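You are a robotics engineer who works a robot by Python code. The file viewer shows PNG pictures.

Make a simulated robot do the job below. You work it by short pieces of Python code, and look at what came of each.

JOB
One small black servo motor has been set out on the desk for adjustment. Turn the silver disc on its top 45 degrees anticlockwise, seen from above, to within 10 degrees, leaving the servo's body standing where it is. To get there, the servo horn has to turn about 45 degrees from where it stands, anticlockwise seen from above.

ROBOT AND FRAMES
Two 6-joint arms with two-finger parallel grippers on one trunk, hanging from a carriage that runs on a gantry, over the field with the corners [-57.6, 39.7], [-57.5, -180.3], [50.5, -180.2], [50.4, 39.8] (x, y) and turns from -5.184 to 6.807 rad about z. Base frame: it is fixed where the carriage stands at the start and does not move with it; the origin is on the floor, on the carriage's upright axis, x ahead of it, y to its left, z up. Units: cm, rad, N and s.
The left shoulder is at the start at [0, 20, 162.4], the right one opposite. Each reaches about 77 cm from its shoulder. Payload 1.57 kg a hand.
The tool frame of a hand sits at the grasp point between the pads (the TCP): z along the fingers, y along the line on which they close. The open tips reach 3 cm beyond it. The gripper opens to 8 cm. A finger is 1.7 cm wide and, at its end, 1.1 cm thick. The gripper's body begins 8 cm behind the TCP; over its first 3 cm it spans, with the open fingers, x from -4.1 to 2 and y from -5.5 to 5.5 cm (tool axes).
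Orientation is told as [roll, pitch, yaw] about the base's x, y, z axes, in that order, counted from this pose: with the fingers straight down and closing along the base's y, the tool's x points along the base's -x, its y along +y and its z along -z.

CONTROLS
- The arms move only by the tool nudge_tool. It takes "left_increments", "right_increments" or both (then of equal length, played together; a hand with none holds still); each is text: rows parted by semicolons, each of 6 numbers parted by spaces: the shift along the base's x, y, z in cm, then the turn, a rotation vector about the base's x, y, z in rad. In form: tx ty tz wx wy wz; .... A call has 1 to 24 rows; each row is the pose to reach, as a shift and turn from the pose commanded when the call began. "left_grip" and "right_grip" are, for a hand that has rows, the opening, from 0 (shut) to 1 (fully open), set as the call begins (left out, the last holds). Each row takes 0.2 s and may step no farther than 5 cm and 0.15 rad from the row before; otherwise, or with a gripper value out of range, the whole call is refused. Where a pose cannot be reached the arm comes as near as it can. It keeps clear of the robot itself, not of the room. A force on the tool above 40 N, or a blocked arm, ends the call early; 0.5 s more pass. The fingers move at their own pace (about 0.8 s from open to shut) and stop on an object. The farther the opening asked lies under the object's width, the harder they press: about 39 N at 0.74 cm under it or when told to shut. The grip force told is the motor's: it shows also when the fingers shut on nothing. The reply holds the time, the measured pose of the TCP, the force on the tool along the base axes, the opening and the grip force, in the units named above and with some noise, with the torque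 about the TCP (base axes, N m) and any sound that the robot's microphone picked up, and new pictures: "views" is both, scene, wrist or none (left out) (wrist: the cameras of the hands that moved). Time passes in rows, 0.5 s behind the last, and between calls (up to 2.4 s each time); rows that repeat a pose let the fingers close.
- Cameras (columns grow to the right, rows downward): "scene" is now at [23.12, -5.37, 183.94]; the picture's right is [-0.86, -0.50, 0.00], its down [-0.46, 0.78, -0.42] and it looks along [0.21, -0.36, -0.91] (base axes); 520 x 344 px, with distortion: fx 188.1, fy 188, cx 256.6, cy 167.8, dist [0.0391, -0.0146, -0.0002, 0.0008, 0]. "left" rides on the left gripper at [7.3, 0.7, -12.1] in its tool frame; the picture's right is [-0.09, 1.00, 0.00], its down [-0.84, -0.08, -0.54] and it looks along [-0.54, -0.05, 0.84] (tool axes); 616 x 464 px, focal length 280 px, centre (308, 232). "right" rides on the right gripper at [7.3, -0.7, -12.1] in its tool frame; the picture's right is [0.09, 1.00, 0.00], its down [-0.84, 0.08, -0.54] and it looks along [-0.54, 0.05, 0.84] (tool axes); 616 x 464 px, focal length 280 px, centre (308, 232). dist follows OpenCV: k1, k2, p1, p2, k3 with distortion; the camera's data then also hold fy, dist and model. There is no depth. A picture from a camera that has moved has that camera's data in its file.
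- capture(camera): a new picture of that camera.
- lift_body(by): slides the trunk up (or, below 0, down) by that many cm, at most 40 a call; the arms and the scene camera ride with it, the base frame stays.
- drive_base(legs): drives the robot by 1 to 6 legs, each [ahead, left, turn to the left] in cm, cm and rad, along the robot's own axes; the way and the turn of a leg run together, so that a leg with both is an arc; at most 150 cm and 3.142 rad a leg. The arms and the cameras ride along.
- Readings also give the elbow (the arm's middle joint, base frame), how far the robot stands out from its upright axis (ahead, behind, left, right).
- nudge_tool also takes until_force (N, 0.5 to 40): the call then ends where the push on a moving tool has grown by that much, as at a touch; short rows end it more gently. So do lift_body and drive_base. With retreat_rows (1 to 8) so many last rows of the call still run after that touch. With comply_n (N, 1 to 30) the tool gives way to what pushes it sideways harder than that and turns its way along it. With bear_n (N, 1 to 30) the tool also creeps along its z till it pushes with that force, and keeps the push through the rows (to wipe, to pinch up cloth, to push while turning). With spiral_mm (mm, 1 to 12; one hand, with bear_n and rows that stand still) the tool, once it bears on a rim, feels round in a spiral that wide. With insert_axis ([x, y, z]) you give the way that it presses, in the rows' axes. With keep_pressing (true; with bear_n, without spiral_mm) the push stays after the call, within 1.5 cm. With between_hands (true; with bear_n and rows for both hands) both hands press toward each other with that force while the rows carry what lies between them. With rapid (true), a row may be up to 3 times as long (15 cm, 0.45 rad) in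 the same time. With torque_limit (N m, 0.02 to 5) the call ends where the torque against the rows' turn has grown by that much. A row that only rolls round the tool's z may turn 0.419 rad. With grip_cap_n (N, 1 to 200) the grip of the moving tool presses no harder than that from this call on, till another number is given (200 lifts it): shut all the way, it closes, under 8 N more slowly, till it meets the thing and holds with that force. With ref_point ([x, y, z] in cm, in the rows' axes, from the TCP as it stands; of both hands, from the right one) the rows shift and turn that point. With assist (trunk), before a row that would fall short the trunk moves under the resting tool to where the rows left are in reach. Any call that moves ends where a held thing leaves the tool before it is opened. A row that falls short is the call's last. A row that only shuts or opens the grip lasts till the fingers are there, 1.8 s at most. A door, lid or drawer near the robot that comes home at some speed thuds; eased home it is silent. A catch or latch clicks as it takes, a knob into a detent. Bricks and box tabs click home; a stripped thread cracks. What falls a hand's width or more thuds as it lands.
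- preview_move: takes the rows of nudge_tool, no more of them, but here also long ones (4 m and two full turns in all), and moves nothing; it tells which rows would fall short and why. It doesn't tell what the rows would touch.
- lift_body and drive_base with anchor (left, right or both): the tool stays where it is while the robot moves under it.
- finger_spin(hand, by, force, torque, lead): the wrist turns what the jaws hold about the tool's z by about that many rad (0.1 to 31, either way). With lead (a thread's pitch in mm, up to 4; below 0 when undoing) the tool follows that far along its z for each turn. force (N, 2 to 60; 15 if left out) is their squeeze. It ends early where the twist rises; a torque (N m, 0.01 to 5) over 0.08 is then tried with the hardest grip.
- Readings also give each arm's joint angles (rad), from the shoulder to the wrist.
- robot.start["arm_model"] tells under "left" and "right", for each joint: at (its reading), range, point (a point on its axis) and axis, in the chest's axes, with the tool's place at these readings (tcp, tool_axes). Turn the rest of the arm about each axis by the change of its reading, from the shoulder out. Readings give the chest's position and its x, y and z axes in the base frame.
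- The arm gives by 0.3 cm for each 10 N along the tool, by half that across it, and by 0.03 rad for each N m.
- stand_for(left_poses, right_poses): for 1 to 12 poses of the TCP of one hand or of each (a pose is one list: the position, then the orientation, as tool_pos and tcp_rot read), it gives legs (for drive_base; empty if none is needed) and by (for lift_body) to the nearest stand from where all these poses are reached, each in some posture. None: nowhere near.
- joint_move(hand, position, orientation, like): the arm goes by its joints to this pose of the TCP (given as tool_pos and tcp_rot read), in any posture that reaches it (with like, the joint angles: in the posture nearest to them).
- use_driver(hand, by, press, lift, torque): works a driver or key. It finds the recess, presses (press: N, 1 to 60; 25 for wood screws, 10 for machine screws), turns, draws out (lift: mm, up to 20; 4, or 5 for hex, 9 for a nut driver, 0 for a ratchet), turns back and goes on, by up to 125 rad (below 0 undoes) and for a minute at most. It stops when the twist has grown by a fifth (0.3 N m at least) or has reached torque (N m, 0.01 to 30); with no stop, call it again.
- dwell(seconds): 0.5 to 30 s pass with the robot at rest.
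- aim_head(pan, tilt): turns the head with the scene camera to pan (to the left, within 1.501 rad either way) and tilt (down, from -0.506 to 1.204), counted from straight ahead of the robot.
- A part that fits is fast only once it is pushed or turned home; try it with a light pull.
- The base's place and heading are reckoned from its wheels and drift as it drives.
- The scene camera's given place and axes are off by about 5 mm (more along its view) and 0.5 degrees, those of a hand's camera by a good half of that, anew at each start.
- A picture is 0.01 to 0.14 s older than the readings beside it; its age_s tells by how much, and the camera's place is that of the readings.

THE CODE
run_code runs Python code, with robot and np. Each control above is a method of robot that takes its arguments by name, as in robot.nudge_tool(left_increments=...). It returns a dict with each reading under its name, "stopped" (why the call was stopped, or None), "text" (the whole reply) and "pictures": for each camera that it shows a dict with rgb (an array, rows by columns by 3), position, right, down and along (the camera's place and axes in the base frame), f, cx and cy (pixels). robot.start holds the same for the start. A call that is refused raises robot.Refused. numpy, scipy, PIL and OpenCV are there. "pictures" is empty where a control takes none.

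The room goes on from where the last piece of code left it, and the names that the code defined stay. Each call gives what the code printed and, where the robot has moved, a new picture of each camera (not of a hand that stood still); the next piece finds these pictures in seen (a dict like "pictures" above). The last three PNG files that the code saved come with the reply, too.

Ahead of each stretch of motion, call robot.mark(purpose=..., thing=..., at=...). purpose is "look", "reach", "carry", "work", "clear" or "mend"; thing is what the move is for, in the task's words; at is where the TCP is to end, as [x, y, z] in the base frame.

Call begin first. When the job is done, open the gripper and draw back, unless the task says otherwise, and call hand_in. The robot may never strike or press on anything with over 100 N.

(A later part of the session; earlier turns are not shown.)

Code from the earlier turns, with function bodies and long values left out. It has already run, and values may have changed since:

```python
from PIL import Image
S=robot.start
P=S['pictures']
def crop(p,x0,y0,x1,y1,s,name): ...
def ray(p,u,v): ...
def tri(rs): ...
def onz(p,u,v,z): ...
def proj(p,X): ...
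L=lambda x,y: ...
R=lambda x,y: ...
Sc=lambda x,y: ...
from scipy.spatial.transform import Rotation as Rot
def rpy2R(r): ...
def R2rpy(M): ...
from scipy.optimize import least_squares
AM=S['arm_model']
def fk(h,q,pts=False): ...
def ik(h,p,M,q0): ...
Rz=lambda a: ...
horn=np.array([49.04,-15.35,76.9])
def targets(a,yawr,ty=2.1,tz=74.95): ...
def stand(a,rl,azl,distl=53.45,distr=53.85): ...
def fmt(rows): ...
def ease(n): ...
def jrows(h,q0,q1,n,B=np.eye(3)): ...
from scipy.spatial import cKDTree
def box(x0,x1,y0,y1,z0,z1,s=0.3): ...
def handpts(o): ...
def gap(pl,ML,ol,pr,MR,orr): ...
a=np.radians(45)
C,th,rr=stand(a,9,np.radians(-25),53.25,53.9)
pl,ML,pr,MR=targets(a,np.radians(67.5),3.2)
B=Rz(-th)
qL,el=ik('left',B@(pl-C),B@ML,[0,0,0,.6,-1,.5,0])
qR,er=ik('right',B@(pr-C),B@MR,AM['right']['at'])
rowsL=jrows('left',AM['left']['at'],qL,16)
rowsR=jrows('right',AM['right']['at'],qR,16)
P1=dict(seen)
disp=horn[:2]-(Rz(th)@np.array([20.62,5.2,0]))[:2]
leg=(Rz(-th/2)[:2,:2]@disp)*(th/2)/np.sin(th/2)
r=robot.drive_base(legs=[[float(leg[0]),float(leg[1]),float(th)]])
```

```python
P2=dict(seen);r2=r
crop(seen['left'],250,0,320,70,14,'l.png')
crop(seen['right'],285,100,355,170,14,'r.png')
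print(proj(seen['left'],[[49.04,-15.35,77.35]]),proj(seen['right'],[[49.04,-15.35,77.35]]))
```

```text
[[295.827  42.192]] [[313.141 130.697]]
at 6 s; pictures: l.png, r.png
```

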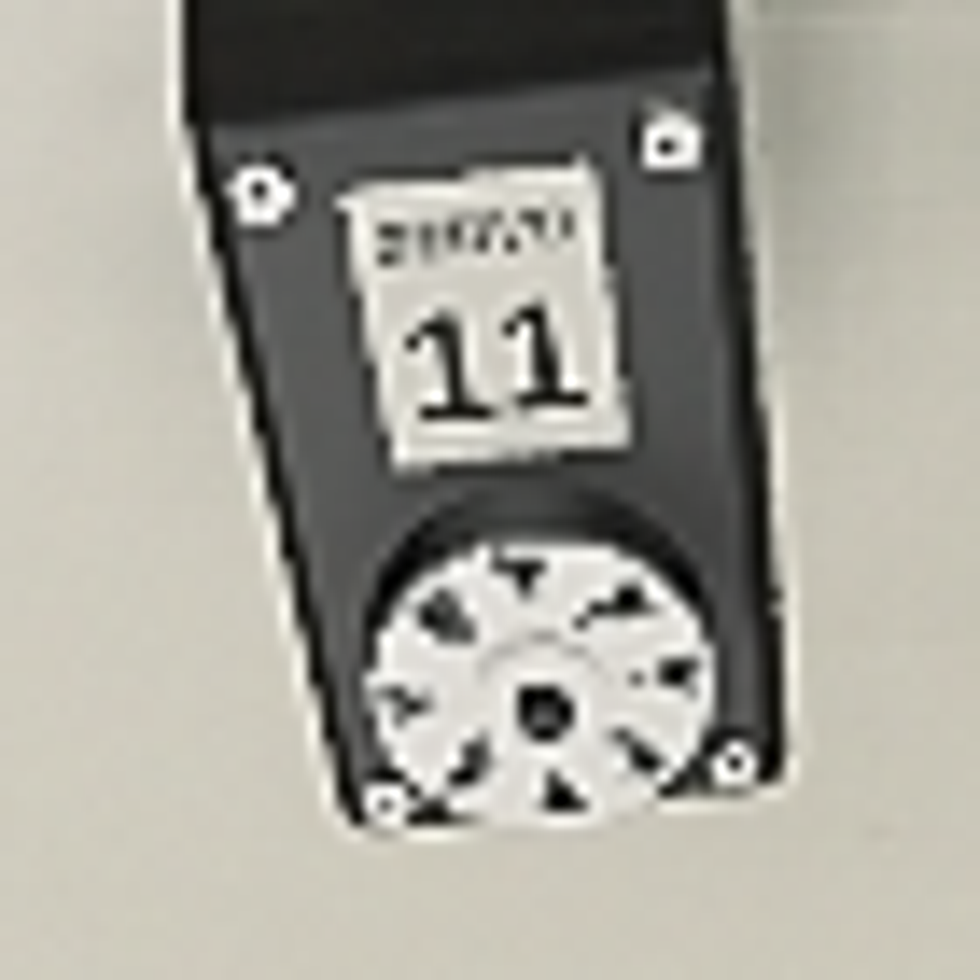

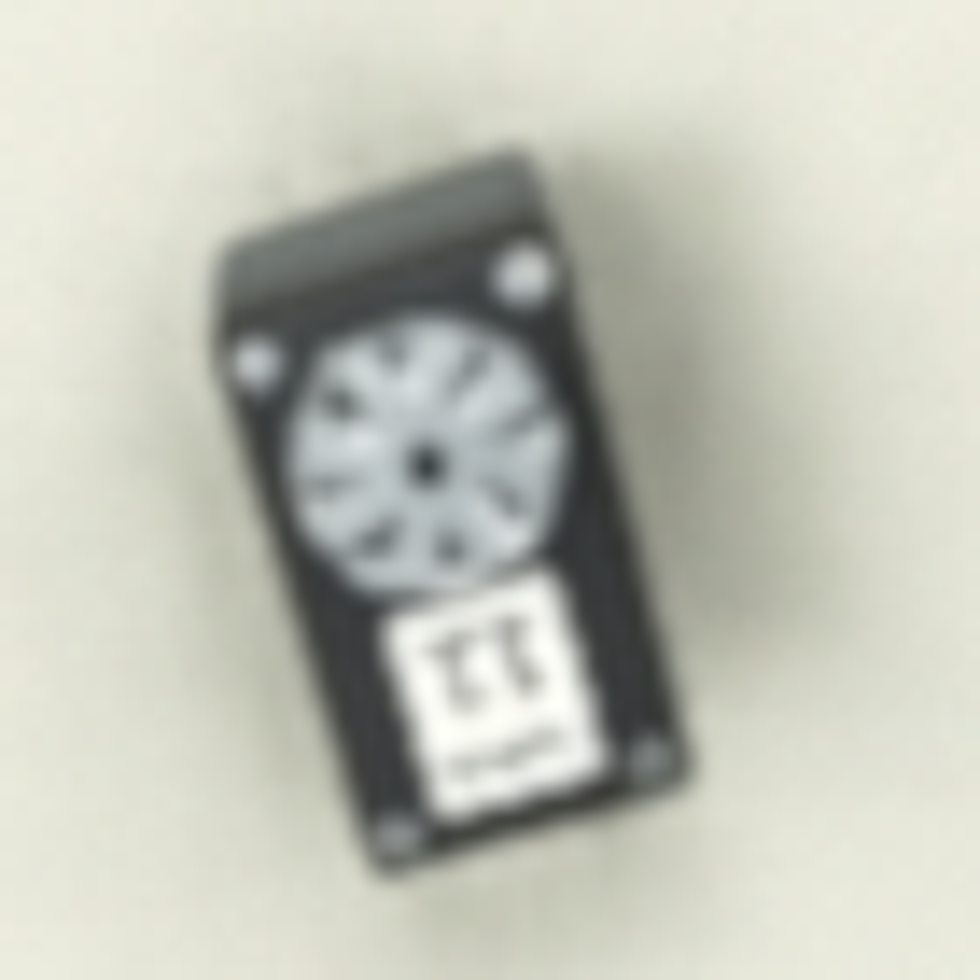

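```python
L=lambda x,y:ray(P2['left'],250+x/14,0+y/14)
R=lambda x,y:ray(P2['right'],285+x/14,100+y/14)
obs2=dict(mp=((260,192),(652,760)),pp=((668,143),(398,833)),mm=((386,803),(523,275)),pm=((735,763),(254,364)),c=((546,712),(427,465)))
for k,(l,rr_) in obs2.items():
    X,e=tri([L(*l),R(*rr_)]);print(k,X,round(e[0],3))
from PIL import ImageDraw
def overlay(p,x0,y0,x1,y1,s,name,polys=[],flip=False):
    im=Image.fromarray(np.asarray(p['rgb']).astype(np.uint8)).crop((x0,y0,x1,y1)).resize(((x1-x0)*s,(y1-y0)*s),Image.BICUBIC)
    d=ImageDraw.Draw(im)
    for pts,col in polys:
        uv=(proj(p,pts)-[x0,y0])*s
        d.line([tuple(x) for x in uv],fill=col,width=1)
    if flip: im=im.rotate(180)
    im.save(name)
def fingers(r,h):
    p=np.array(r[h+'_tool_pos']);M=rpy2R(r[h+'_tcp_rot']);o=r[h+'_opening']/2;out=[]
    for sg in (1,-1):
        q=np.array([[.85,o,0],[.85,o,3],[.85,o+1.1,3],[-.85,o+1.1,3],[-.85,o,3],[.85,o,3],[-.85,o,3],[-.85,o,0]])*[1,sg,1]
        out.append((q@M.T+p,'red' if h=='left' else 'lime'))
    return out
overlay(P2['left'],225,165,405,285,7,'l.png',fingers(r2,'left')+fingers(r2,'right'))
overlay(P2['right'],225,165,405,285,7,'r.png',fingers(r2,'left')+fingers(r2,'right'))
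```

```text
mp [ 47.55  -12.364  77.79 ] 0.198
pp [ 49.67  -12.382  77.764] 0.2
mm [ 47.562 -16.222  77.804] 0.213
pm [ 49.699 -16.207  77.808] 0.201
c [ 48.633 -15.218  78.282] 0.191
at 6 s; pictures: l.png, r.png
```

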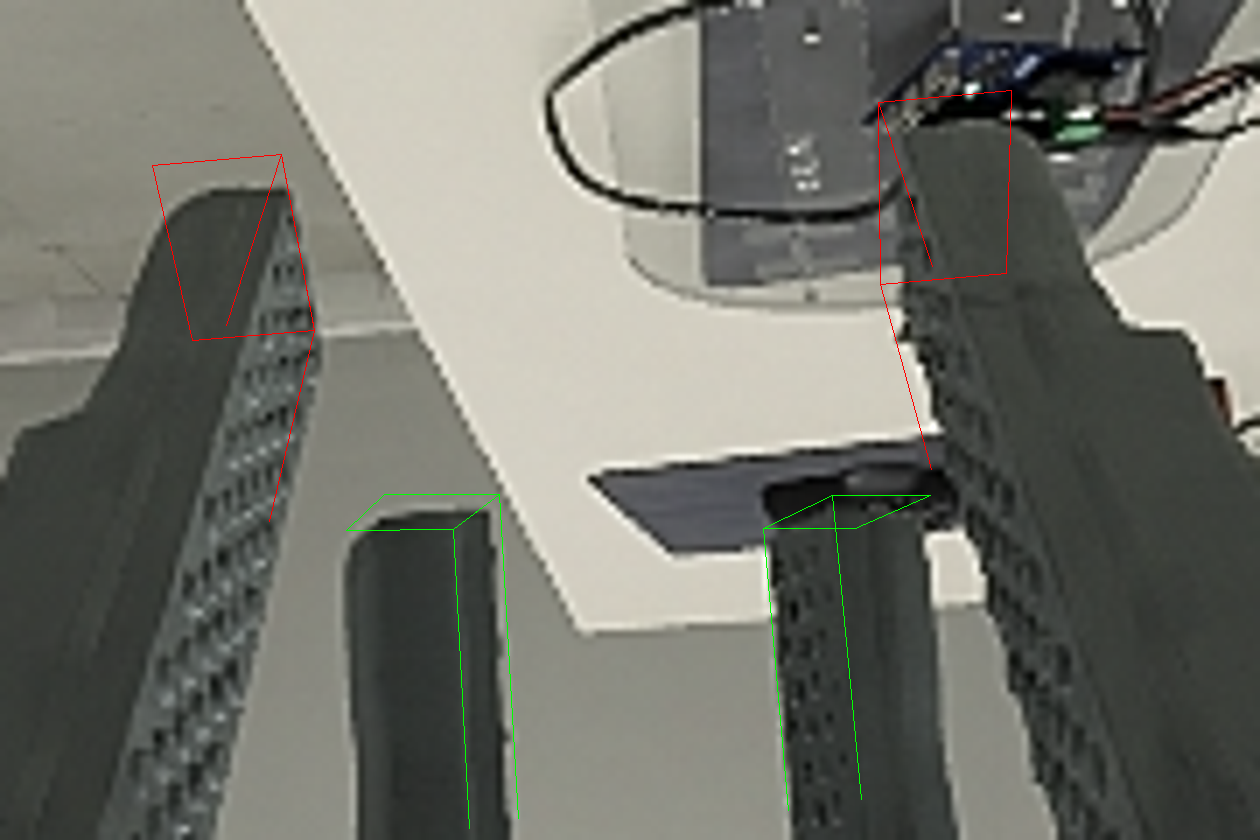

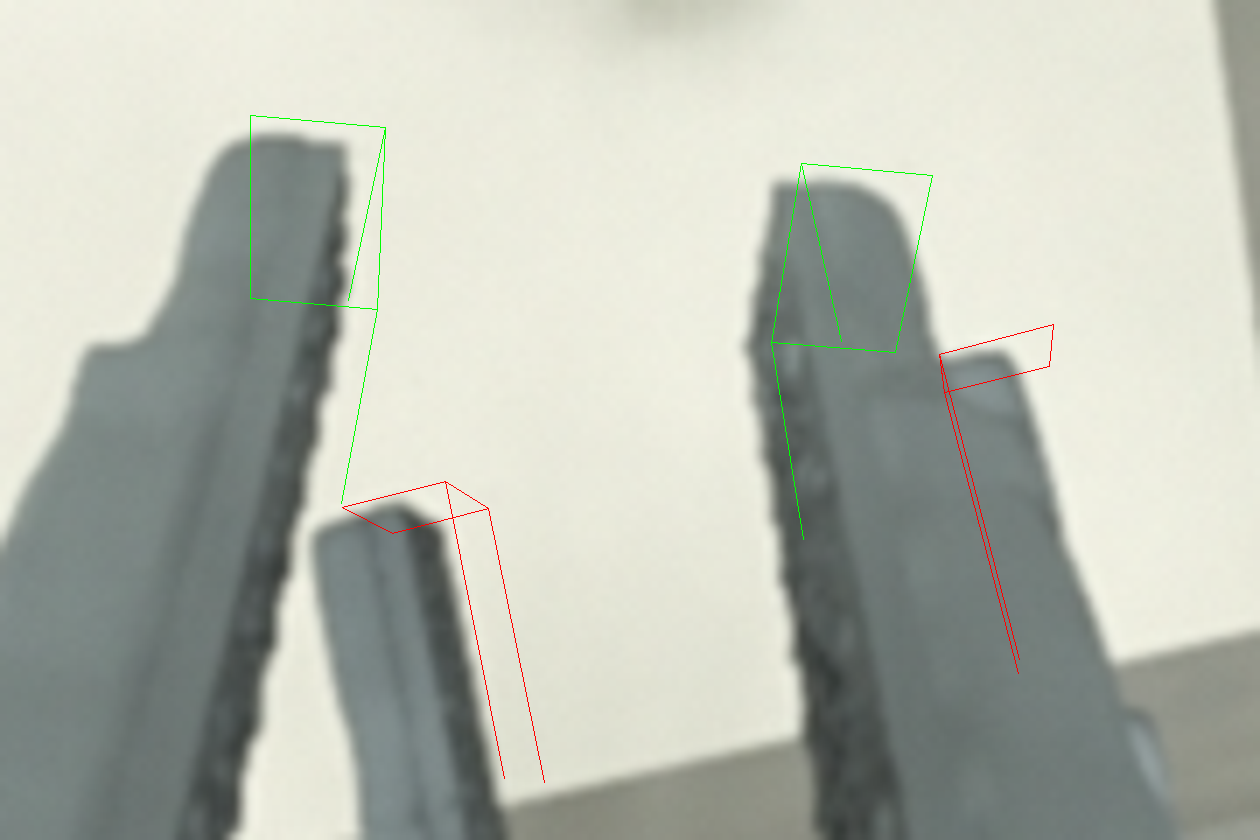

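```python
def grab(n=6):
    out={}
    for cam in ('left','right'):
        ps=[robot.capture(camera=cam)['pictures'][cam] for i in range(n)]
        p=dict(ps[-1]);p['rgb']=np.mean([np.asarray(x['rgb'],float) for x in ps],0)
        for k in ('position','right','down','along'):
            arr=np.array([x[k] for x in ps]);p[k]=arr.mean(0)
            if k=='position': print(cam,p[k],arr.std(0))
        out[cam]=p
    return out
print(robot.capture(camera='left')['text'])
G2=grab()
print(P2['left']['position'],P2['right']['position'])
robot.mark(purpose="reach",thing="servo's body and its silver disc",at=[49.57,-15.39,84.4])
r3=robot.lift_body(by=-12.5)
print(r3['text'])
G3=grab()
```

```text
taken
left [49.95  3.98 97.59] [0. 0. 0.]
right [ 47.46 -22.46 108.95] [0. 0. 0.]
[49.95  3.98 97.59] [ 47.46 -22.46 108.95]
clock: 8.4
left_tool_pos: [49.47, -9.94, 81.65]
left_tcp_rot: [-0.001, -0.789, -1.567]
left_contact_force: [-0.6, 1.0, -0.1]
left_wrist_torque: [-0.04, 0.0, 0.01]
left_opening: 5.01
left_gripper_force: 0.1
left_joint angles: [0.321, -0.129, 0.0, 0.667, -1.836, 0.782, 0.771]
left_elbow: [40.77, 8.64, 119.38]
right_tool_pos: [49.47, -15.29, 84.49]
right_tcp_rot: [0.001, 0.004, 1.184]
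right_contact_force: [0.0, 0.1, 0.4]
right_wrist_torque: [-0.01, -0.03, 0.01]
right_opening: 3.45
right_gripper_force: 0.2
right_joint angles: [-0.885, 0.436, 0.0, 0.482, -0.002, -0.92, -0.911]
right_elbow: [33.69, -19.79, 123.9]
trunk travel left (down, up): [-49.8, 13.8]
robot x, y, heading: [29.77, -7.81, -0.61]
stands out: [27.2, 9.4, 27.9, 28.8]
chest position: [29.77, -7.87, 149.92]
chest axes: [[0.8182, -0.5749, -0.0001], [0.5749, 0.8182, 0.0], [0.0001, 0.0, 1.0]]
head pan, tilt: [-1.044, 1.136]
left [50.03  3.97 85.03] [0. 0. 0.]
right [ 47.56 -22.47  96.52] [0. 0. 0.]
at 8 s; pictures: scene, right, left
```

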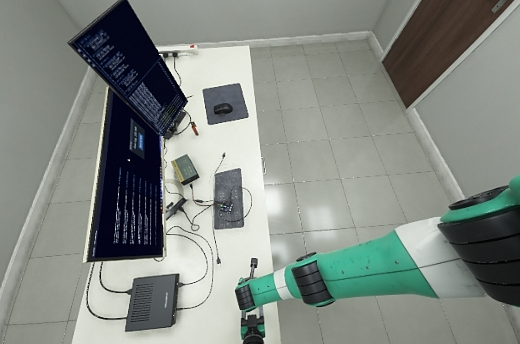

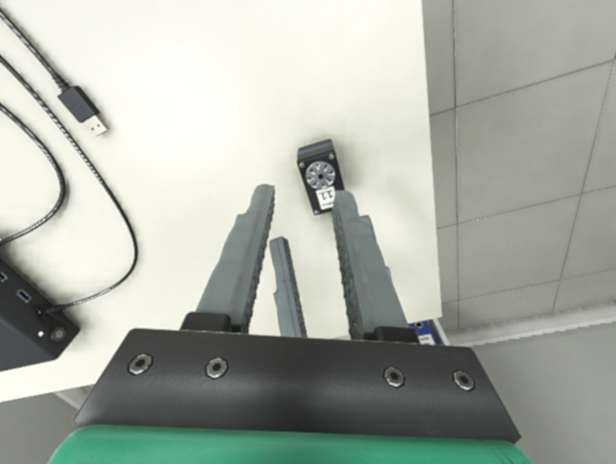

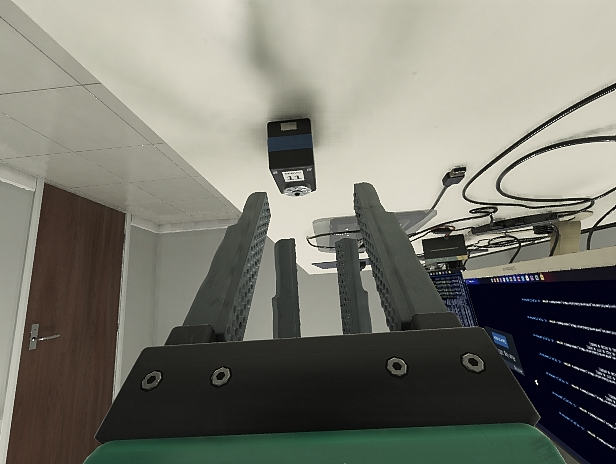

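```python
crop(G3['left'],245,112,335,202,12,'l.png')
crop(G3['right'],280,135,364,219,13,'r.png')
im=Image.new('RGB',(1280,640))
for j,(cam,cs) in enumerate([('left',[(151,381),(221,377),(397,367),(473,362)]),('right',[(140,364),(216,368),(394,376),(463,380)])]):
    for i,(u,v) in enumerate(cs):
        im.paste(Image.fromarray(G3[cam]['rgb'].astype(np.uint8)).crop((u-16,v-16,u+16,v+16)).resize((320,320),Image.BICUBIC),(320*i,320*j))
im.save('s.png')
```

```text
at 8 s; pictures: l.png, r.png, s.png
```

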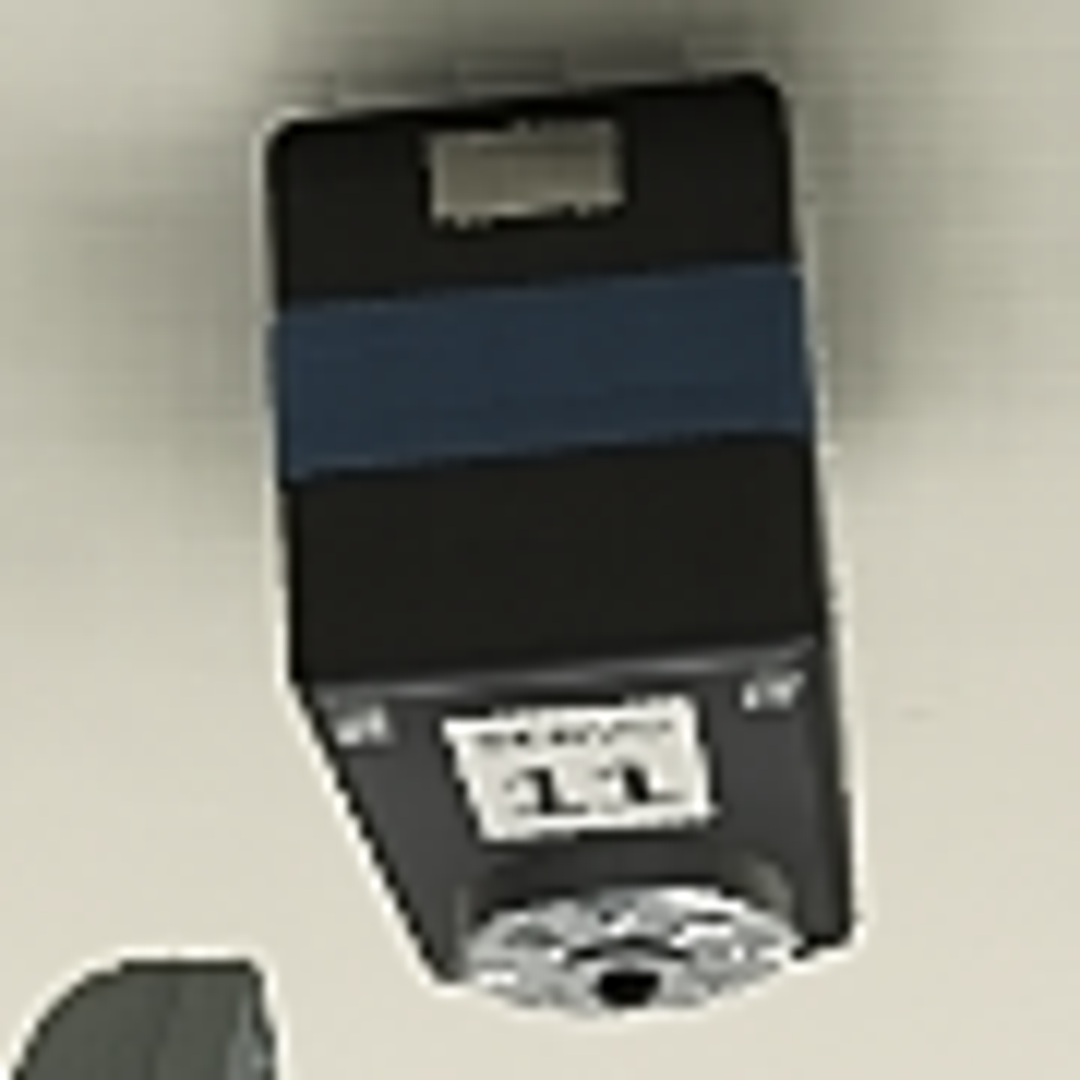

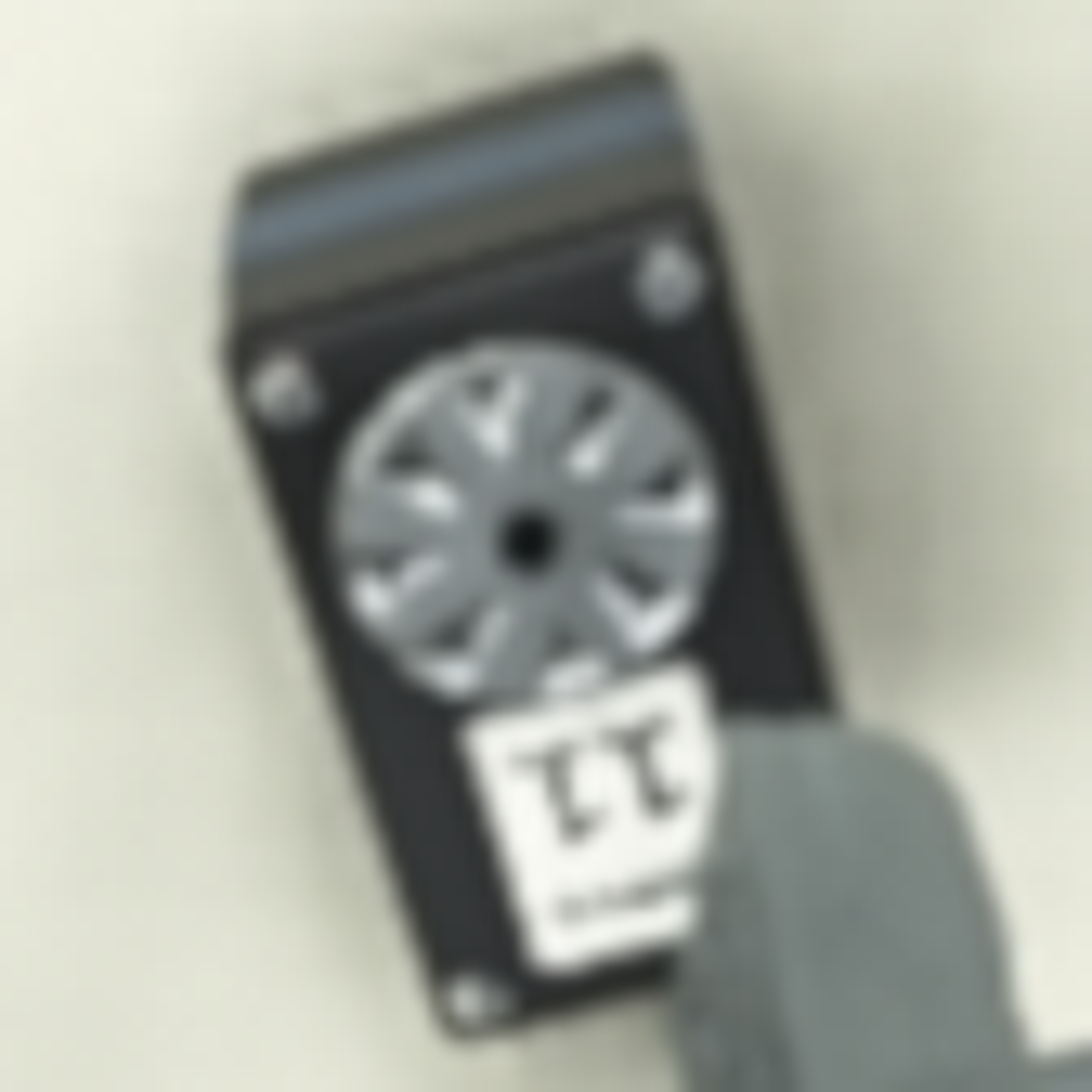

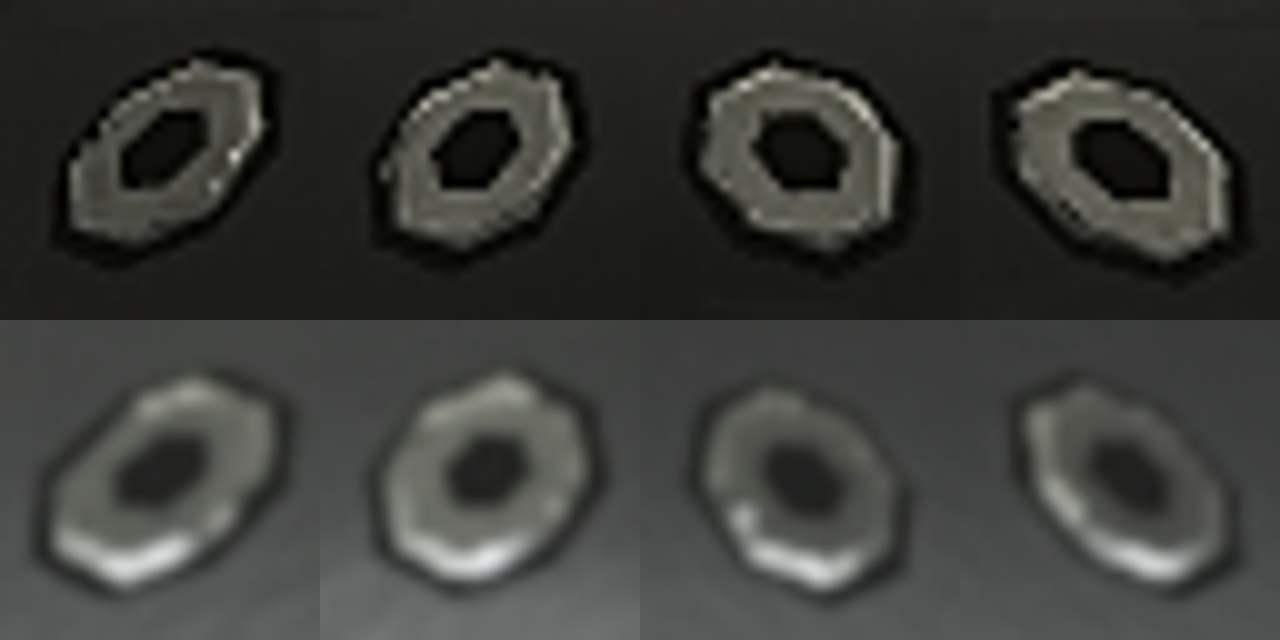

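```python
def pose(r,h): return np.array(r[h+'_tool_pos'],float),rpy2R(r[h+'_tcp_rot'])
def camM(p): return np.stack([p['right'],p['down'],p['along']],1)
mount={}
for h in ('left','right'):
    ts=[];Ms=[]
    for rr_,pp in [(S,P),(r2,P2),(r3,G3)]:
        p,M=pose(rr_,h);ts.append(M.T@(pp[h]['position']-p));Ms.append(M.T@camM(pp[h]))
    print(h,np.array(ts))
    mount[h]=(np.array([7.3,0.7 if h=='left' else -0.7,-12.1]),Rot.from_matrix(np.array(Ms)).mean().as_matrix())
    print(mount[h][1].T)
def handfromcam(pp,h):
    M=camM(pp[h])@mount[h][1].T;M=Rot.from_matrix(M).as_matrix();return pp[h]['position']-M@mount[h][0],M
HP={}
for h in ('left','right'):
    HP[0,h]=((handfromcam(P,h)[0]+pose(S,h)[0])/2,handfromcam(P,h)[1])
    HP[1,h]=handfromcam(P1,h)
    dz=np.array([0,0,12.49])
    m=np.mean([handfromcam(P2,h)[0]-dz,pose(r2,h)[0]-dz,handfromcam(G3,h)[0],pose(r3,h)[0]],0)
    HP[3,h]=(m,handfromcam(G3,h)[1]);HP[2,h]=(m+dz,handfromcam(G3,h)[1])
    print(h,m)
OB=[]
def add(v,h,o,s,d,sig=0.4):
    for k,(x,y) in d.items(): OB.append((v,h,k,np.array([o[0]+x/s,o[1]+y/s]),sig))
add(0,'left',(55,230),12,dict(c=(290,541),mm=(187,445),mp=(503,425),pp=(592,562),lmm=(388,470),lmp=(510,457),lpp=(566,538),lpm=(439,544)),0.6)
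add(0,'left',(55,230),12,dict(bmm=(340,266),bmp=(680,238),bpp=(782,402)),0.9)
add(0,'right',(330,230),12,dict(c=(433,488),mm=(358,387),lmm=(532,427),lmp=(670,432),lpp=(640,521)),0.6)
add(0,'right',(330,230),12,dict(bmm=(300,210)),0.9)
add(1,'left',(345,145),14,dict(bmm=(224,322),bmp=(452,184),bpp=(604,228)),0.9)
add(2,'left',(250,0),14,{k:v[0] for k,v in obs2.items()}|dict(lmp=(344,192),lpp=(596,163),lpm=(630,441),lmm=(395,466)))
add(2,'right',(285,100),14,{k:v[1] for k,v in obs2.items()}|dict(lpm=(381,621),lmm=(553,566),lmp=(612,768),lpp=(440,822)))
add(3,'left',(245,112),12,dict(mp=(362,727),pp=(772,692),c=(629,988),lmp=(443,718),lpp=(692,697),lpm=(713,818),lmm=(488,839)))
add(3,'left',(245,112),12,dict(bmp=(264,127),bpp=(782,72)),0.8)
add(3,'right',(280,135),13,dict(mm=(670,280),pm=(285,390),pp=(476,1001),c=(528,541),lpm=(463,727),lmm=(700,660),lpp=(538,975)))
add(3,'right',(280,135),13,dict(bmm=(660,42),bpm=(238,178)),0.8)
# finger pad corners: name f<hand><xsign><ysign>
add(2,'left',(225,165),7,{'fl+-':(290,190),'fl--':(322,362),'fl++':(900,128),'fl-+':(901,308),'fr++':(488,512),'fr--':(768,545)},0.7)
add(2,'right',(225,165),7,{'fr+-':(347,145),'fr++':(775,183),'fr-+':(747,355),'fl++':(402,500),'fl-+':(443,528)},0.7)
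for j,(cam,cs,ce) in enumerate([('left',[(151,381),(221,377),(397,367),(473,362)],[(165,151),(477,151),(801,151),(1122,160)]),('right',[(140,364),(216,368),(394,376),(463,380)],[(162,472),(487,471),(803,481),(1130,478)])]):
    for i in range(4):
        OB.append((3,cam,'s%d'%i,np.array([cs[i][0]-16+(ce[i][0]-320*i)/10,cs[i][1]-16+(ce[i][1]-320*j)/10]),0.4))
PR=dict(ml=(np.zeros(6),[.2,.2,.25,.005,.005,.005]),mr=(np.zeros(6),[.2,.2,.25,.005,.005,.005]),
 s0=([49,-15.35,0],[3,3,.2]),s1=([48.6,-15.2,0],[3,3,.2]),zt=([77.3],[3]),
 g=([1.1,-1.0,2.95,.5,.7,1.2,2.9,1.42,-1.35,3.3,3.4],[.3]*11),f=([.85,3.0,0],[.05,.08,.04]),sc=([2,-8.7,2.1,3.9],[.2,1,1,1]),fo=([0,0],[.003,.003]))
grp={0:0,1:1,2:3,3:3}
for v in (0,1,3):
    for h in 'lr': PR['h%d%s'%(v,h)]=(np.zeros(6),[.06]*3+[.002]*3)
def unpack(x):
    o={};i=0
    for k,(m,s) in PR.items(): n=len(m);o[k]=np.array(m)+x[i:i+n]*np.array(s);i+=n
    return o
def hp(o,v,h):
    p,M=HP[v,h];e=o['h%d%s'%(grp[v],h[0])];return p+e[:3],Rot.from_rotvec(e[3:]).as_matrix()@M
def cam(o,v,h):
    p,M=hp(o,v,h);e=o['m'+h[0]];Mc=M@mount[h][1]
    pos=p+M@mount[h][0]+Mc@e[:3];Mc=Mc@Rot.from_rotvec(e[3:]).as_matrix()
    return dict(position=pos,right=Mc[:,0],down=Mc[:,1],along=Mc[:,2],f=279.6*(1+o['fo'][int(h=='right')]),cx=308.,cy=232.)
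def spose(o,v): return o['s0'] if v<2 else o['s1']
def pt(o,v,h,k):
    if k[0]=='f':
        hh='left' if k[1]=='l' else 'right';p,M=hp(o,v,hh);op=OPEN.get((v,hh),5.01 if hh=='left' else 3.45)
        return p+M@[o['f'][0]*(1 if k[2]=='+' else -1),(op/2+o['f'][2])*(1 if k[3]=='+' else -1),o['f'][1]]
    if k[0]=='s':
        p,M=hp(o,v,h);x,z,y1,y2=o['sc'];return p+M@[x,[-y2,-y1,y1,y2][int(k[1])],z]
    sx,sa,sb,hc,lx,la,lb,bx,ba,bb,bh=o['g'];sg=dict(m=-1,p=1)
    if k=='c': q=[0,0,hc]
    elif k[0]=='l': q=[lx*sg[k[1]],la if k[2]=='m' else lb,0.01]
    elif k[0]=='b': q=[bx*sg[k[1]],ba if k[2]=='m' else bb,-bh]
    else: q=[sx*sg[k[0]],sa if k[1]=='m' else sb,0.03]
    s=spose(o,v);return Rz(s[2])@q+[s[0],s[1],o['zt'][0]]
OPEN={}
def solve():
    n=sum(len(m) for m,s in PR.values())
    def res(x):
        o=unpack(x);cs={k:cam(o,*k) for k in HP}
        return np.r_[np.concatenate([(proj(cs[v,h],pt(o,v,h,k))[0]-uv)/sig for v,h,k,uv,sig in OB]),x]
    s=least_squares(res,np.zeros(n));o=unpack(s.x);sd=unpack(np.sqrt(np.diag(np.linalg.inv(s.jac.T@s.jac))))
    for k in o: print(k,o[k],'+-',sd[k]-np.array(PR[k][0]))
    e=s.fun[:2*len(OB)].reshape(-1,2);print('rms',np.sqrt((e**2).mean()),[(ob[:3],x) for ob,x in zip(OB,e) if np.abs(x).max()>1.8])
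    return o
O=solve()
for h in ('left','right'):
    p,M=hp(O,3,h);print(h,'tip',p+M[:,2]*O['f'][1],R2rpy(M))
```

```text
left [[  7.461   0.817 -12.093]
 [  7.294   0.64  -12.287]
 [  7.4     0.601 -12.252]]
[[-0.094  0.996  0.001]
 [-0.836 -0.079 -0.543]
 [-0.541 -0.052  0.84 ]]
right [[  7.28   -0.7   -12.05 ]
 [  7.392  -0.713 -11.981]
 [  7.418  -0.928 -12.001]]
[[ 0.093  0.996  0.001]
 [-0.835  0.079 -0.544]
 [-0.542  0.05   0.839]]
left [49.373 -9.833 81.675]
right [ 49.558 -15.405  84.42 ]
ml [-0.163 -0.149 -0.22  -0.001 -0.001  0.001] +- [0.026 0.046 0.091 0.002 0.002 0.001]
mr [ 0.183 -0.147 -0.196 -0.     0.004 -0.   ] +- [0.026 0.046 0.087 0.002 0.002 0.002]
s0 [ 48.541 -15.112  -0.001] +- [0.11  0.1   0.015]
s1 [ 48.375 -15.224   0.001] +- [0.046 0.055 0.004]
zt [77.34] +- [0.068]
g [ 1.085 -1.015  2.903  0.545  0.679  1.195  2.848  1.384 -1.301  3.318
  3.326] +- [0.009 0.024 0.027 0.024 0.008 0.024 0.026 0.027 0.046 0.091 0.064]
f [ 0.752  2.986 -0.003] +- [0.017 0.063 0.015]
sc [ 1.85  -8.818  1.892  3.448] +- [0.145 0.115 0.048 0.087]
fo [-0.002  0.001] +- [0.003 0.003]
h0l [ 0.008  0.014 -0.008  0.001 -0.     0.001] +- [0.057 0.058 0.057 0.002 0.002 0.002]
h0r [ 0.006  0.017  0.013  0.001 -0.     0.   ] +- [0.057 0.058 0.058 0.002 0.002 0.002]
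h1l [-0.013 -0.031  0.024 -0.001 -0.001 -0.001] +- [0.058 0.058 0.057 0.002 0.002 0.002]
h1r [-0. -0.  0.  0. -0. -0.] +- [0.06  0.06  0.06  0.002 0.002 0.002]
h3l [ 0.079  0.046 -0.004  0.001  0.003 -0.   ] +- [0.045 0.05  0.044 0.002 0.001 0.002]
h3r [-0.078 -0.046 -0.026  0.001 -0.     0.001] +- [0.045 0.05  0.046 0.002 0.001 0.002]
rms 1.8685108216742954 [((2, 'left', 'fl+-'), array([1.878, 0.967])), ((2, 'left', 'fl--'), array([ 1.334, -2.717])), ((2, 'left', 'fl++'), array([-1.882,  2.943])), ((2, 'left', 'fr++'), array([-7.353,  6.585])), ((2, 'left', 'fr--'), array([10.308, -6.175])), ((2, 'right', 'fr+-'), array([2.033, 0.517])), ((2, 'right', 'fr++'), array([-1.848,  0.076])), ((2, 'right', 'fr-+'), array([-1.229, -3.319])), ((2, 'right', 'fl++'), array([9.629, 6.388])), ((2, 'right', 'fl-+'), array([-6.852, -3.883]))]
left tip [ 49.449 -11.905  79.565] [-0.006 -0.788 -1.564]
right tip [ 49.474 -15.458  81.408] [0.001 0.003 1.185]
at 8 s; pictures: none, as the robot has not moved
```

```python
ren={(2,'left','fr++'):'fr-+',(2,'left','fr--'):'fr+-',(2,'right','fl++'):'fl-+',(2,'right','fl-+'):'fl++'}
OB=[(v,h,ren.get((v,h,k),k),uv,sig) for v,h,k,uv,sig in OB]
O=solve()
for h in ('left','right'):
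    p,M=hp(O,3,h);print(h,'tip',p+M[:,2]*O['f'][1],R2rpy(M))
def servo_polys(o,hd=0.3,rd=1.025,s=None):
    s=o['s1'] if s is None else s;z=o['zt'][0];sx,sa,sb,hc,lx,la,lb,bx,ba,bb,bh=o['g'];T=lambda q:np.array(q)@Rz(s[2]).T+[s[0],s[1],z]
    t=np.linspace(0,2*np.pi,49)
    return [(T([[-bx,ba,0],[bx,ba,0],[bx,bb,0],[-bx,bb,0],[-bx,ba,0]]),'yellow'),(T(np.c_[rd*np.cos(t),rd*np.sin(t),0*t]),'cyan'),(T(np.c_[rd*np.cos(t),rd*np.sin(t),0*t+hd]),'red')]
overlay(cam(O,3,'left')|dict(rgb=G3['left']['rgb']),260,155,330,205,16,'l.png',servo_polys(O))
overlay(cam(O,2,'left')|dict(rgb=G2['left']['rgb']),250,0,320,70,14,'s.png',servo_polys(O))
overlay(cam(O,3,'right')|dict(rgb=G3['right']['rgb']),280,135,364,219,12,'r.png',servo_polys(O))
```

```text
ml [-0.164 -0.19  -0.245 -0.001 -0.001  0.002] +- [0.027 0.046 0.091 0.002 0.002 0.001]
mr [ 0.19  -0.181 -0.221  0.001  0.004  0.001] +- [0.026 0.046 0.087 0.002 0.002 0.002]
s0 [ 48.485 -15.103  -0.002] +- [0.11  0.1   0.015]
s1 [ 48.362 -15.23    0.002] +- [0.046 0.055 0.004]
zt [77.308] +- [0.068]
g [ 1.086 -1.016  2.901  0.543  0.679  1.195  2.846  1.383 -1.303  3.323
  3.318] +- [0.009 0.024 0.027 0.024 0.008 0.024 0.026 0.027 0.046 0.09  0.064]
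f [0.84  3.027 0.072] +- [0.017 0.062 0.015]
sc [ 1.908 -8.819  1.888  3.44 ] +- [0.145 0.115 0.048 0.087]
fo [0.    0.001] +- [0.003 0.003]
h0l [ 0.006  0.011 -0.007  0.001 -0.     0.001] +- [0.057 0.058 0.057 0.002 0.002 0.002]
h0r [ 0.01   0.018  0.017  0.001 -0.     0.   ] +- [0.057 0.058 0.058 0.002 0.002 0.002]
h1l [-0.016 -0.03   0.018 -0.001 -0.    -0.001] +- [0.058 0.058 0.057 0.002 0.002 0.002]
h1r [-0.  0.  0. -0. -0.  0.] +- [0.06  0.06  0.06  0.002 0.002 0.002]
h3l [ 0.049  0.006 -0.005  0.002  0.002  0.   ] +- [0.045 0.05  0.043 0.002 0.001 0.002]
h3r [-0.049 -0.006 -0.023  0.001  0.     0.   ] +- [0.045 0.05  0.046 0.002 0.001 0.002]
rms 0.5051275557212306 []
left tip [ 49.421 -11.97   79.532] [-0.005 -0.787 -1.564]
right tip [ 49.502 -15.417  81.37 ] [0.002 0.003 1.185]
at 8 s; pictures: l.png, s.png, r.png
```

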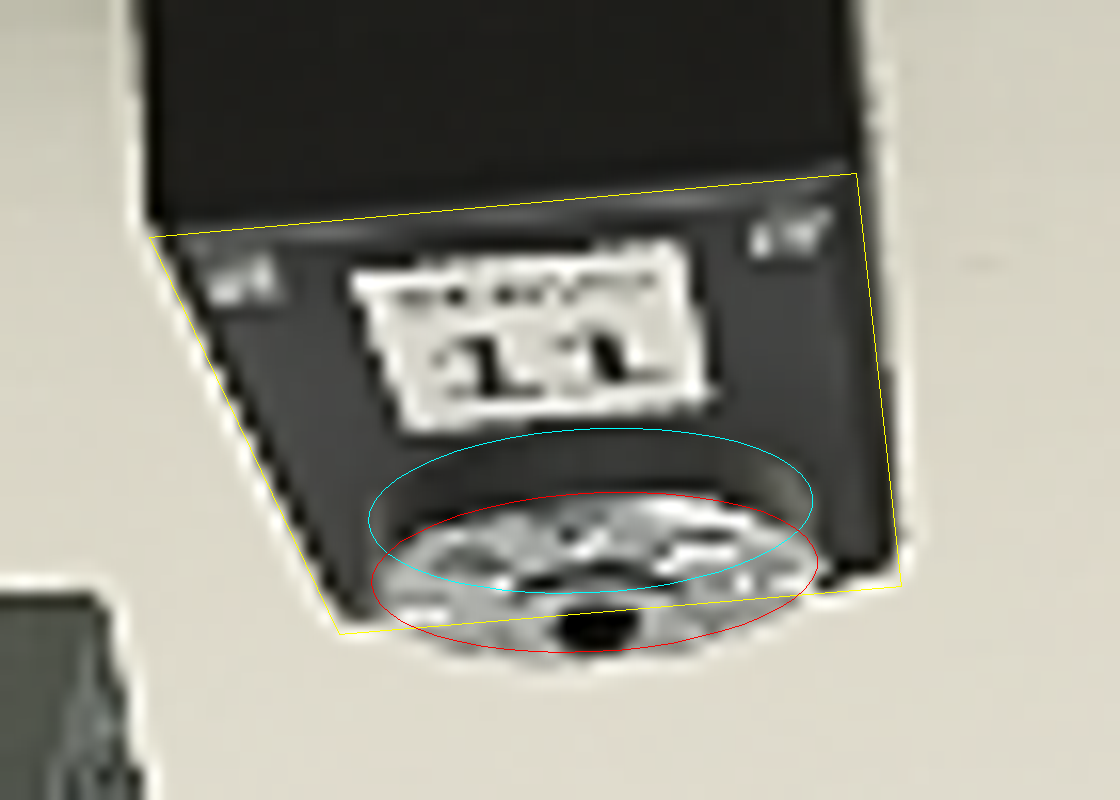

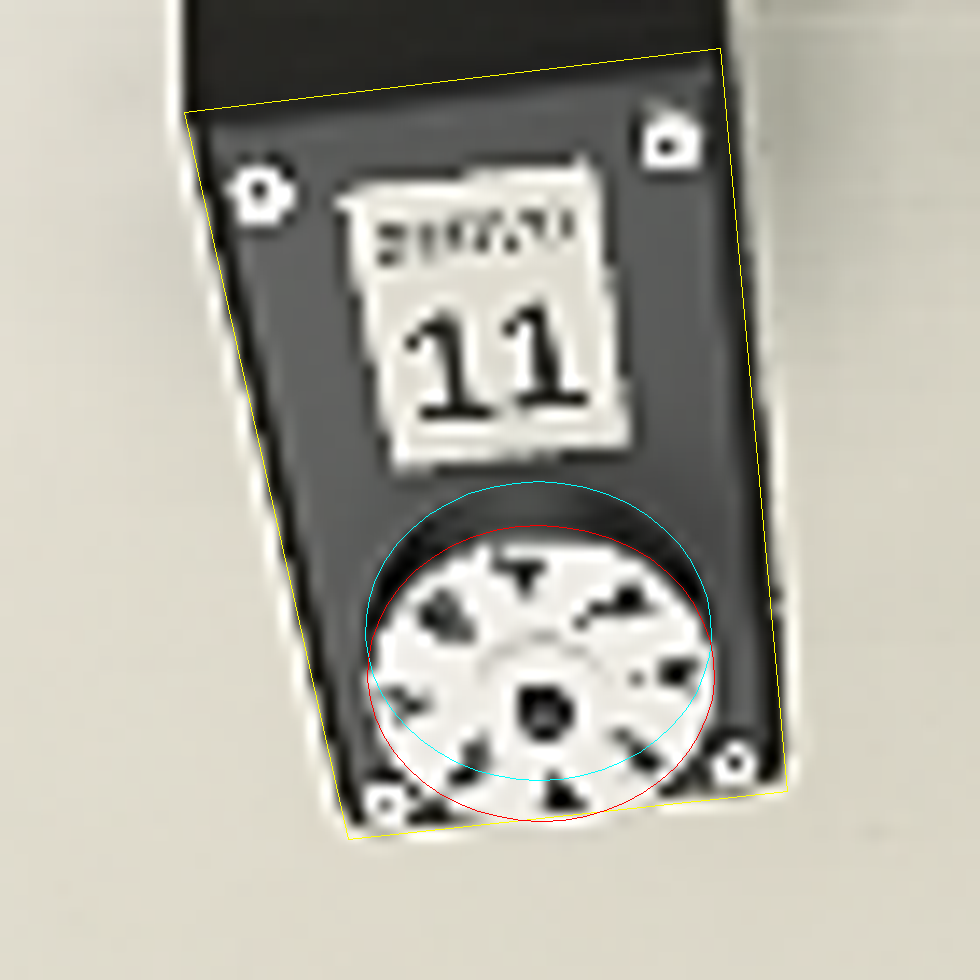

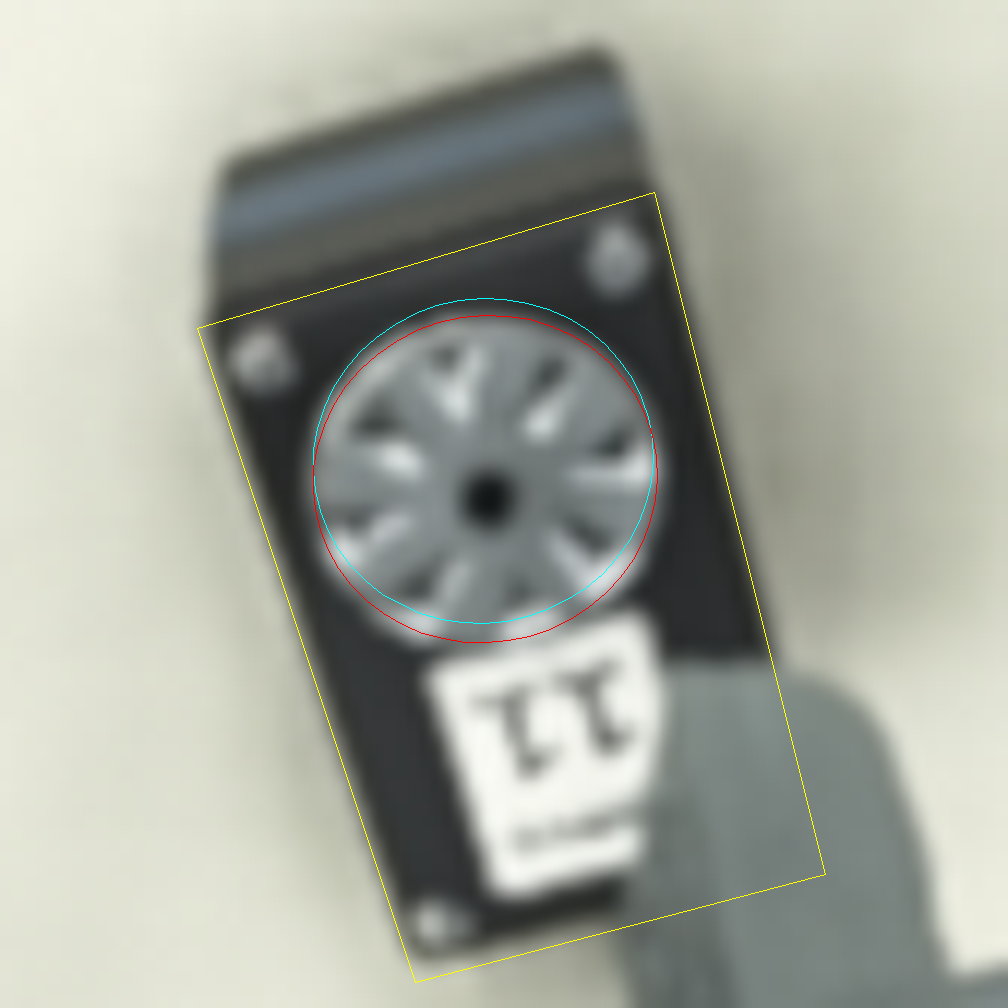

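```python
def lin(d,n): return np.outer(ease(n),d)
dR=np.array([-1.14,0.19,-0.6,-0.001,-0.002,0]);dL=np.array([-1.06,-1.16,-0.62,0,0,-0.004])
kw=dict(left_increments=fmt(lin(dL,4)),right_increments=fmt(lin(dR,4)))
t=robot.preview_move(**kw)['text'];print(t)
if 'every row' in t:
    robot.mark(purpose="reach",thing="servo's body and its silver disc",at=[48.36,-15.23,80.45])
    r4=robot.nudge_tool(**kw);print(r4['text'])
    G4=grab(4)
    for h in ('left','right'):
        HP[4,h]=((handfromcam(G4,h)[0]+pose(r4,h)[0])/2,handfromcam(G4,h)[1]);PR['h4'+h[0]]=(np.zeros(6),[.08]*3+[.002]*3);O['h4'+h[0]]=np.zeros(6)
    grp[4]=4
    overlay(cam(O,4,'left')|dict(rgb=G4['left']['rgb']),250,110,380,250,8,'l.png',servo_polys(O))
    overlay(cam(O,4,'right')|dict(rgb=G4['right']['rgb']),250,135,370,255,9,'r.png',servo_polys(O))
```

```text
every row is in reach
clock: 9.7
left_tool_pos: [48.48, -10.92, 80.91]
left_tcp_rot: [0.0, -0.789, -1.568]
left_contact_force: [-0.9, -0.2, 0.0]
left_wrist_torque: [0.02, -0.02, -0.04]
left_opening: 5.01
left_gripper_force: 0.0
left_joint angles: [0.154, -0.082, 0.0, 0.531, -1.602, 0.689, 0.654]
left_elbow: [41.87, 8.13, 119.43]
right_tool_pos: [48.25, -15.21, 83.72]
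right_tcp_rot: [0.0, 0.004, 1.184]
right_contact_force: [0.2, 0.0, 0.7]
right_wrist_torque: [-0.03, 0.03, -0.04]
right_opening: 3.45
right_gripper_force: 0.0
right_joint angles: [-0.899, 0.387, 0.0, 0.538, -0.002, -0.925, -0.897]
right_elbow: [32.08, -20.17, 122.99]
left joints allow a turn about the tool's z of: [3.665, -2.269]
right joints allow a turn about the tool's z of: [3.84, -2.094]
trunk travel left (down, up): [-49.8, 13.8]
robot x, y, heading: [29.77, -7.81, -0.61]
stands out: [27.2, 9.4, 27.2, 28.8]
chest position: [29.77, -7.87, 149.91]
chest axes: [[0.8182, -0.5749, 0.0], [0.5749, 0.8182, 0.0], [0.0001, 0.0, 1.0]]
head pan, tilt: [-1.044, 1.136]
left [48.85  2.94 84.22] [0. 0. 0.]
right [ 46.24 -22.38  95.87] [0. 0. 0.]
at 10 s; pictures: scene, right, left, l.png, r.png
```

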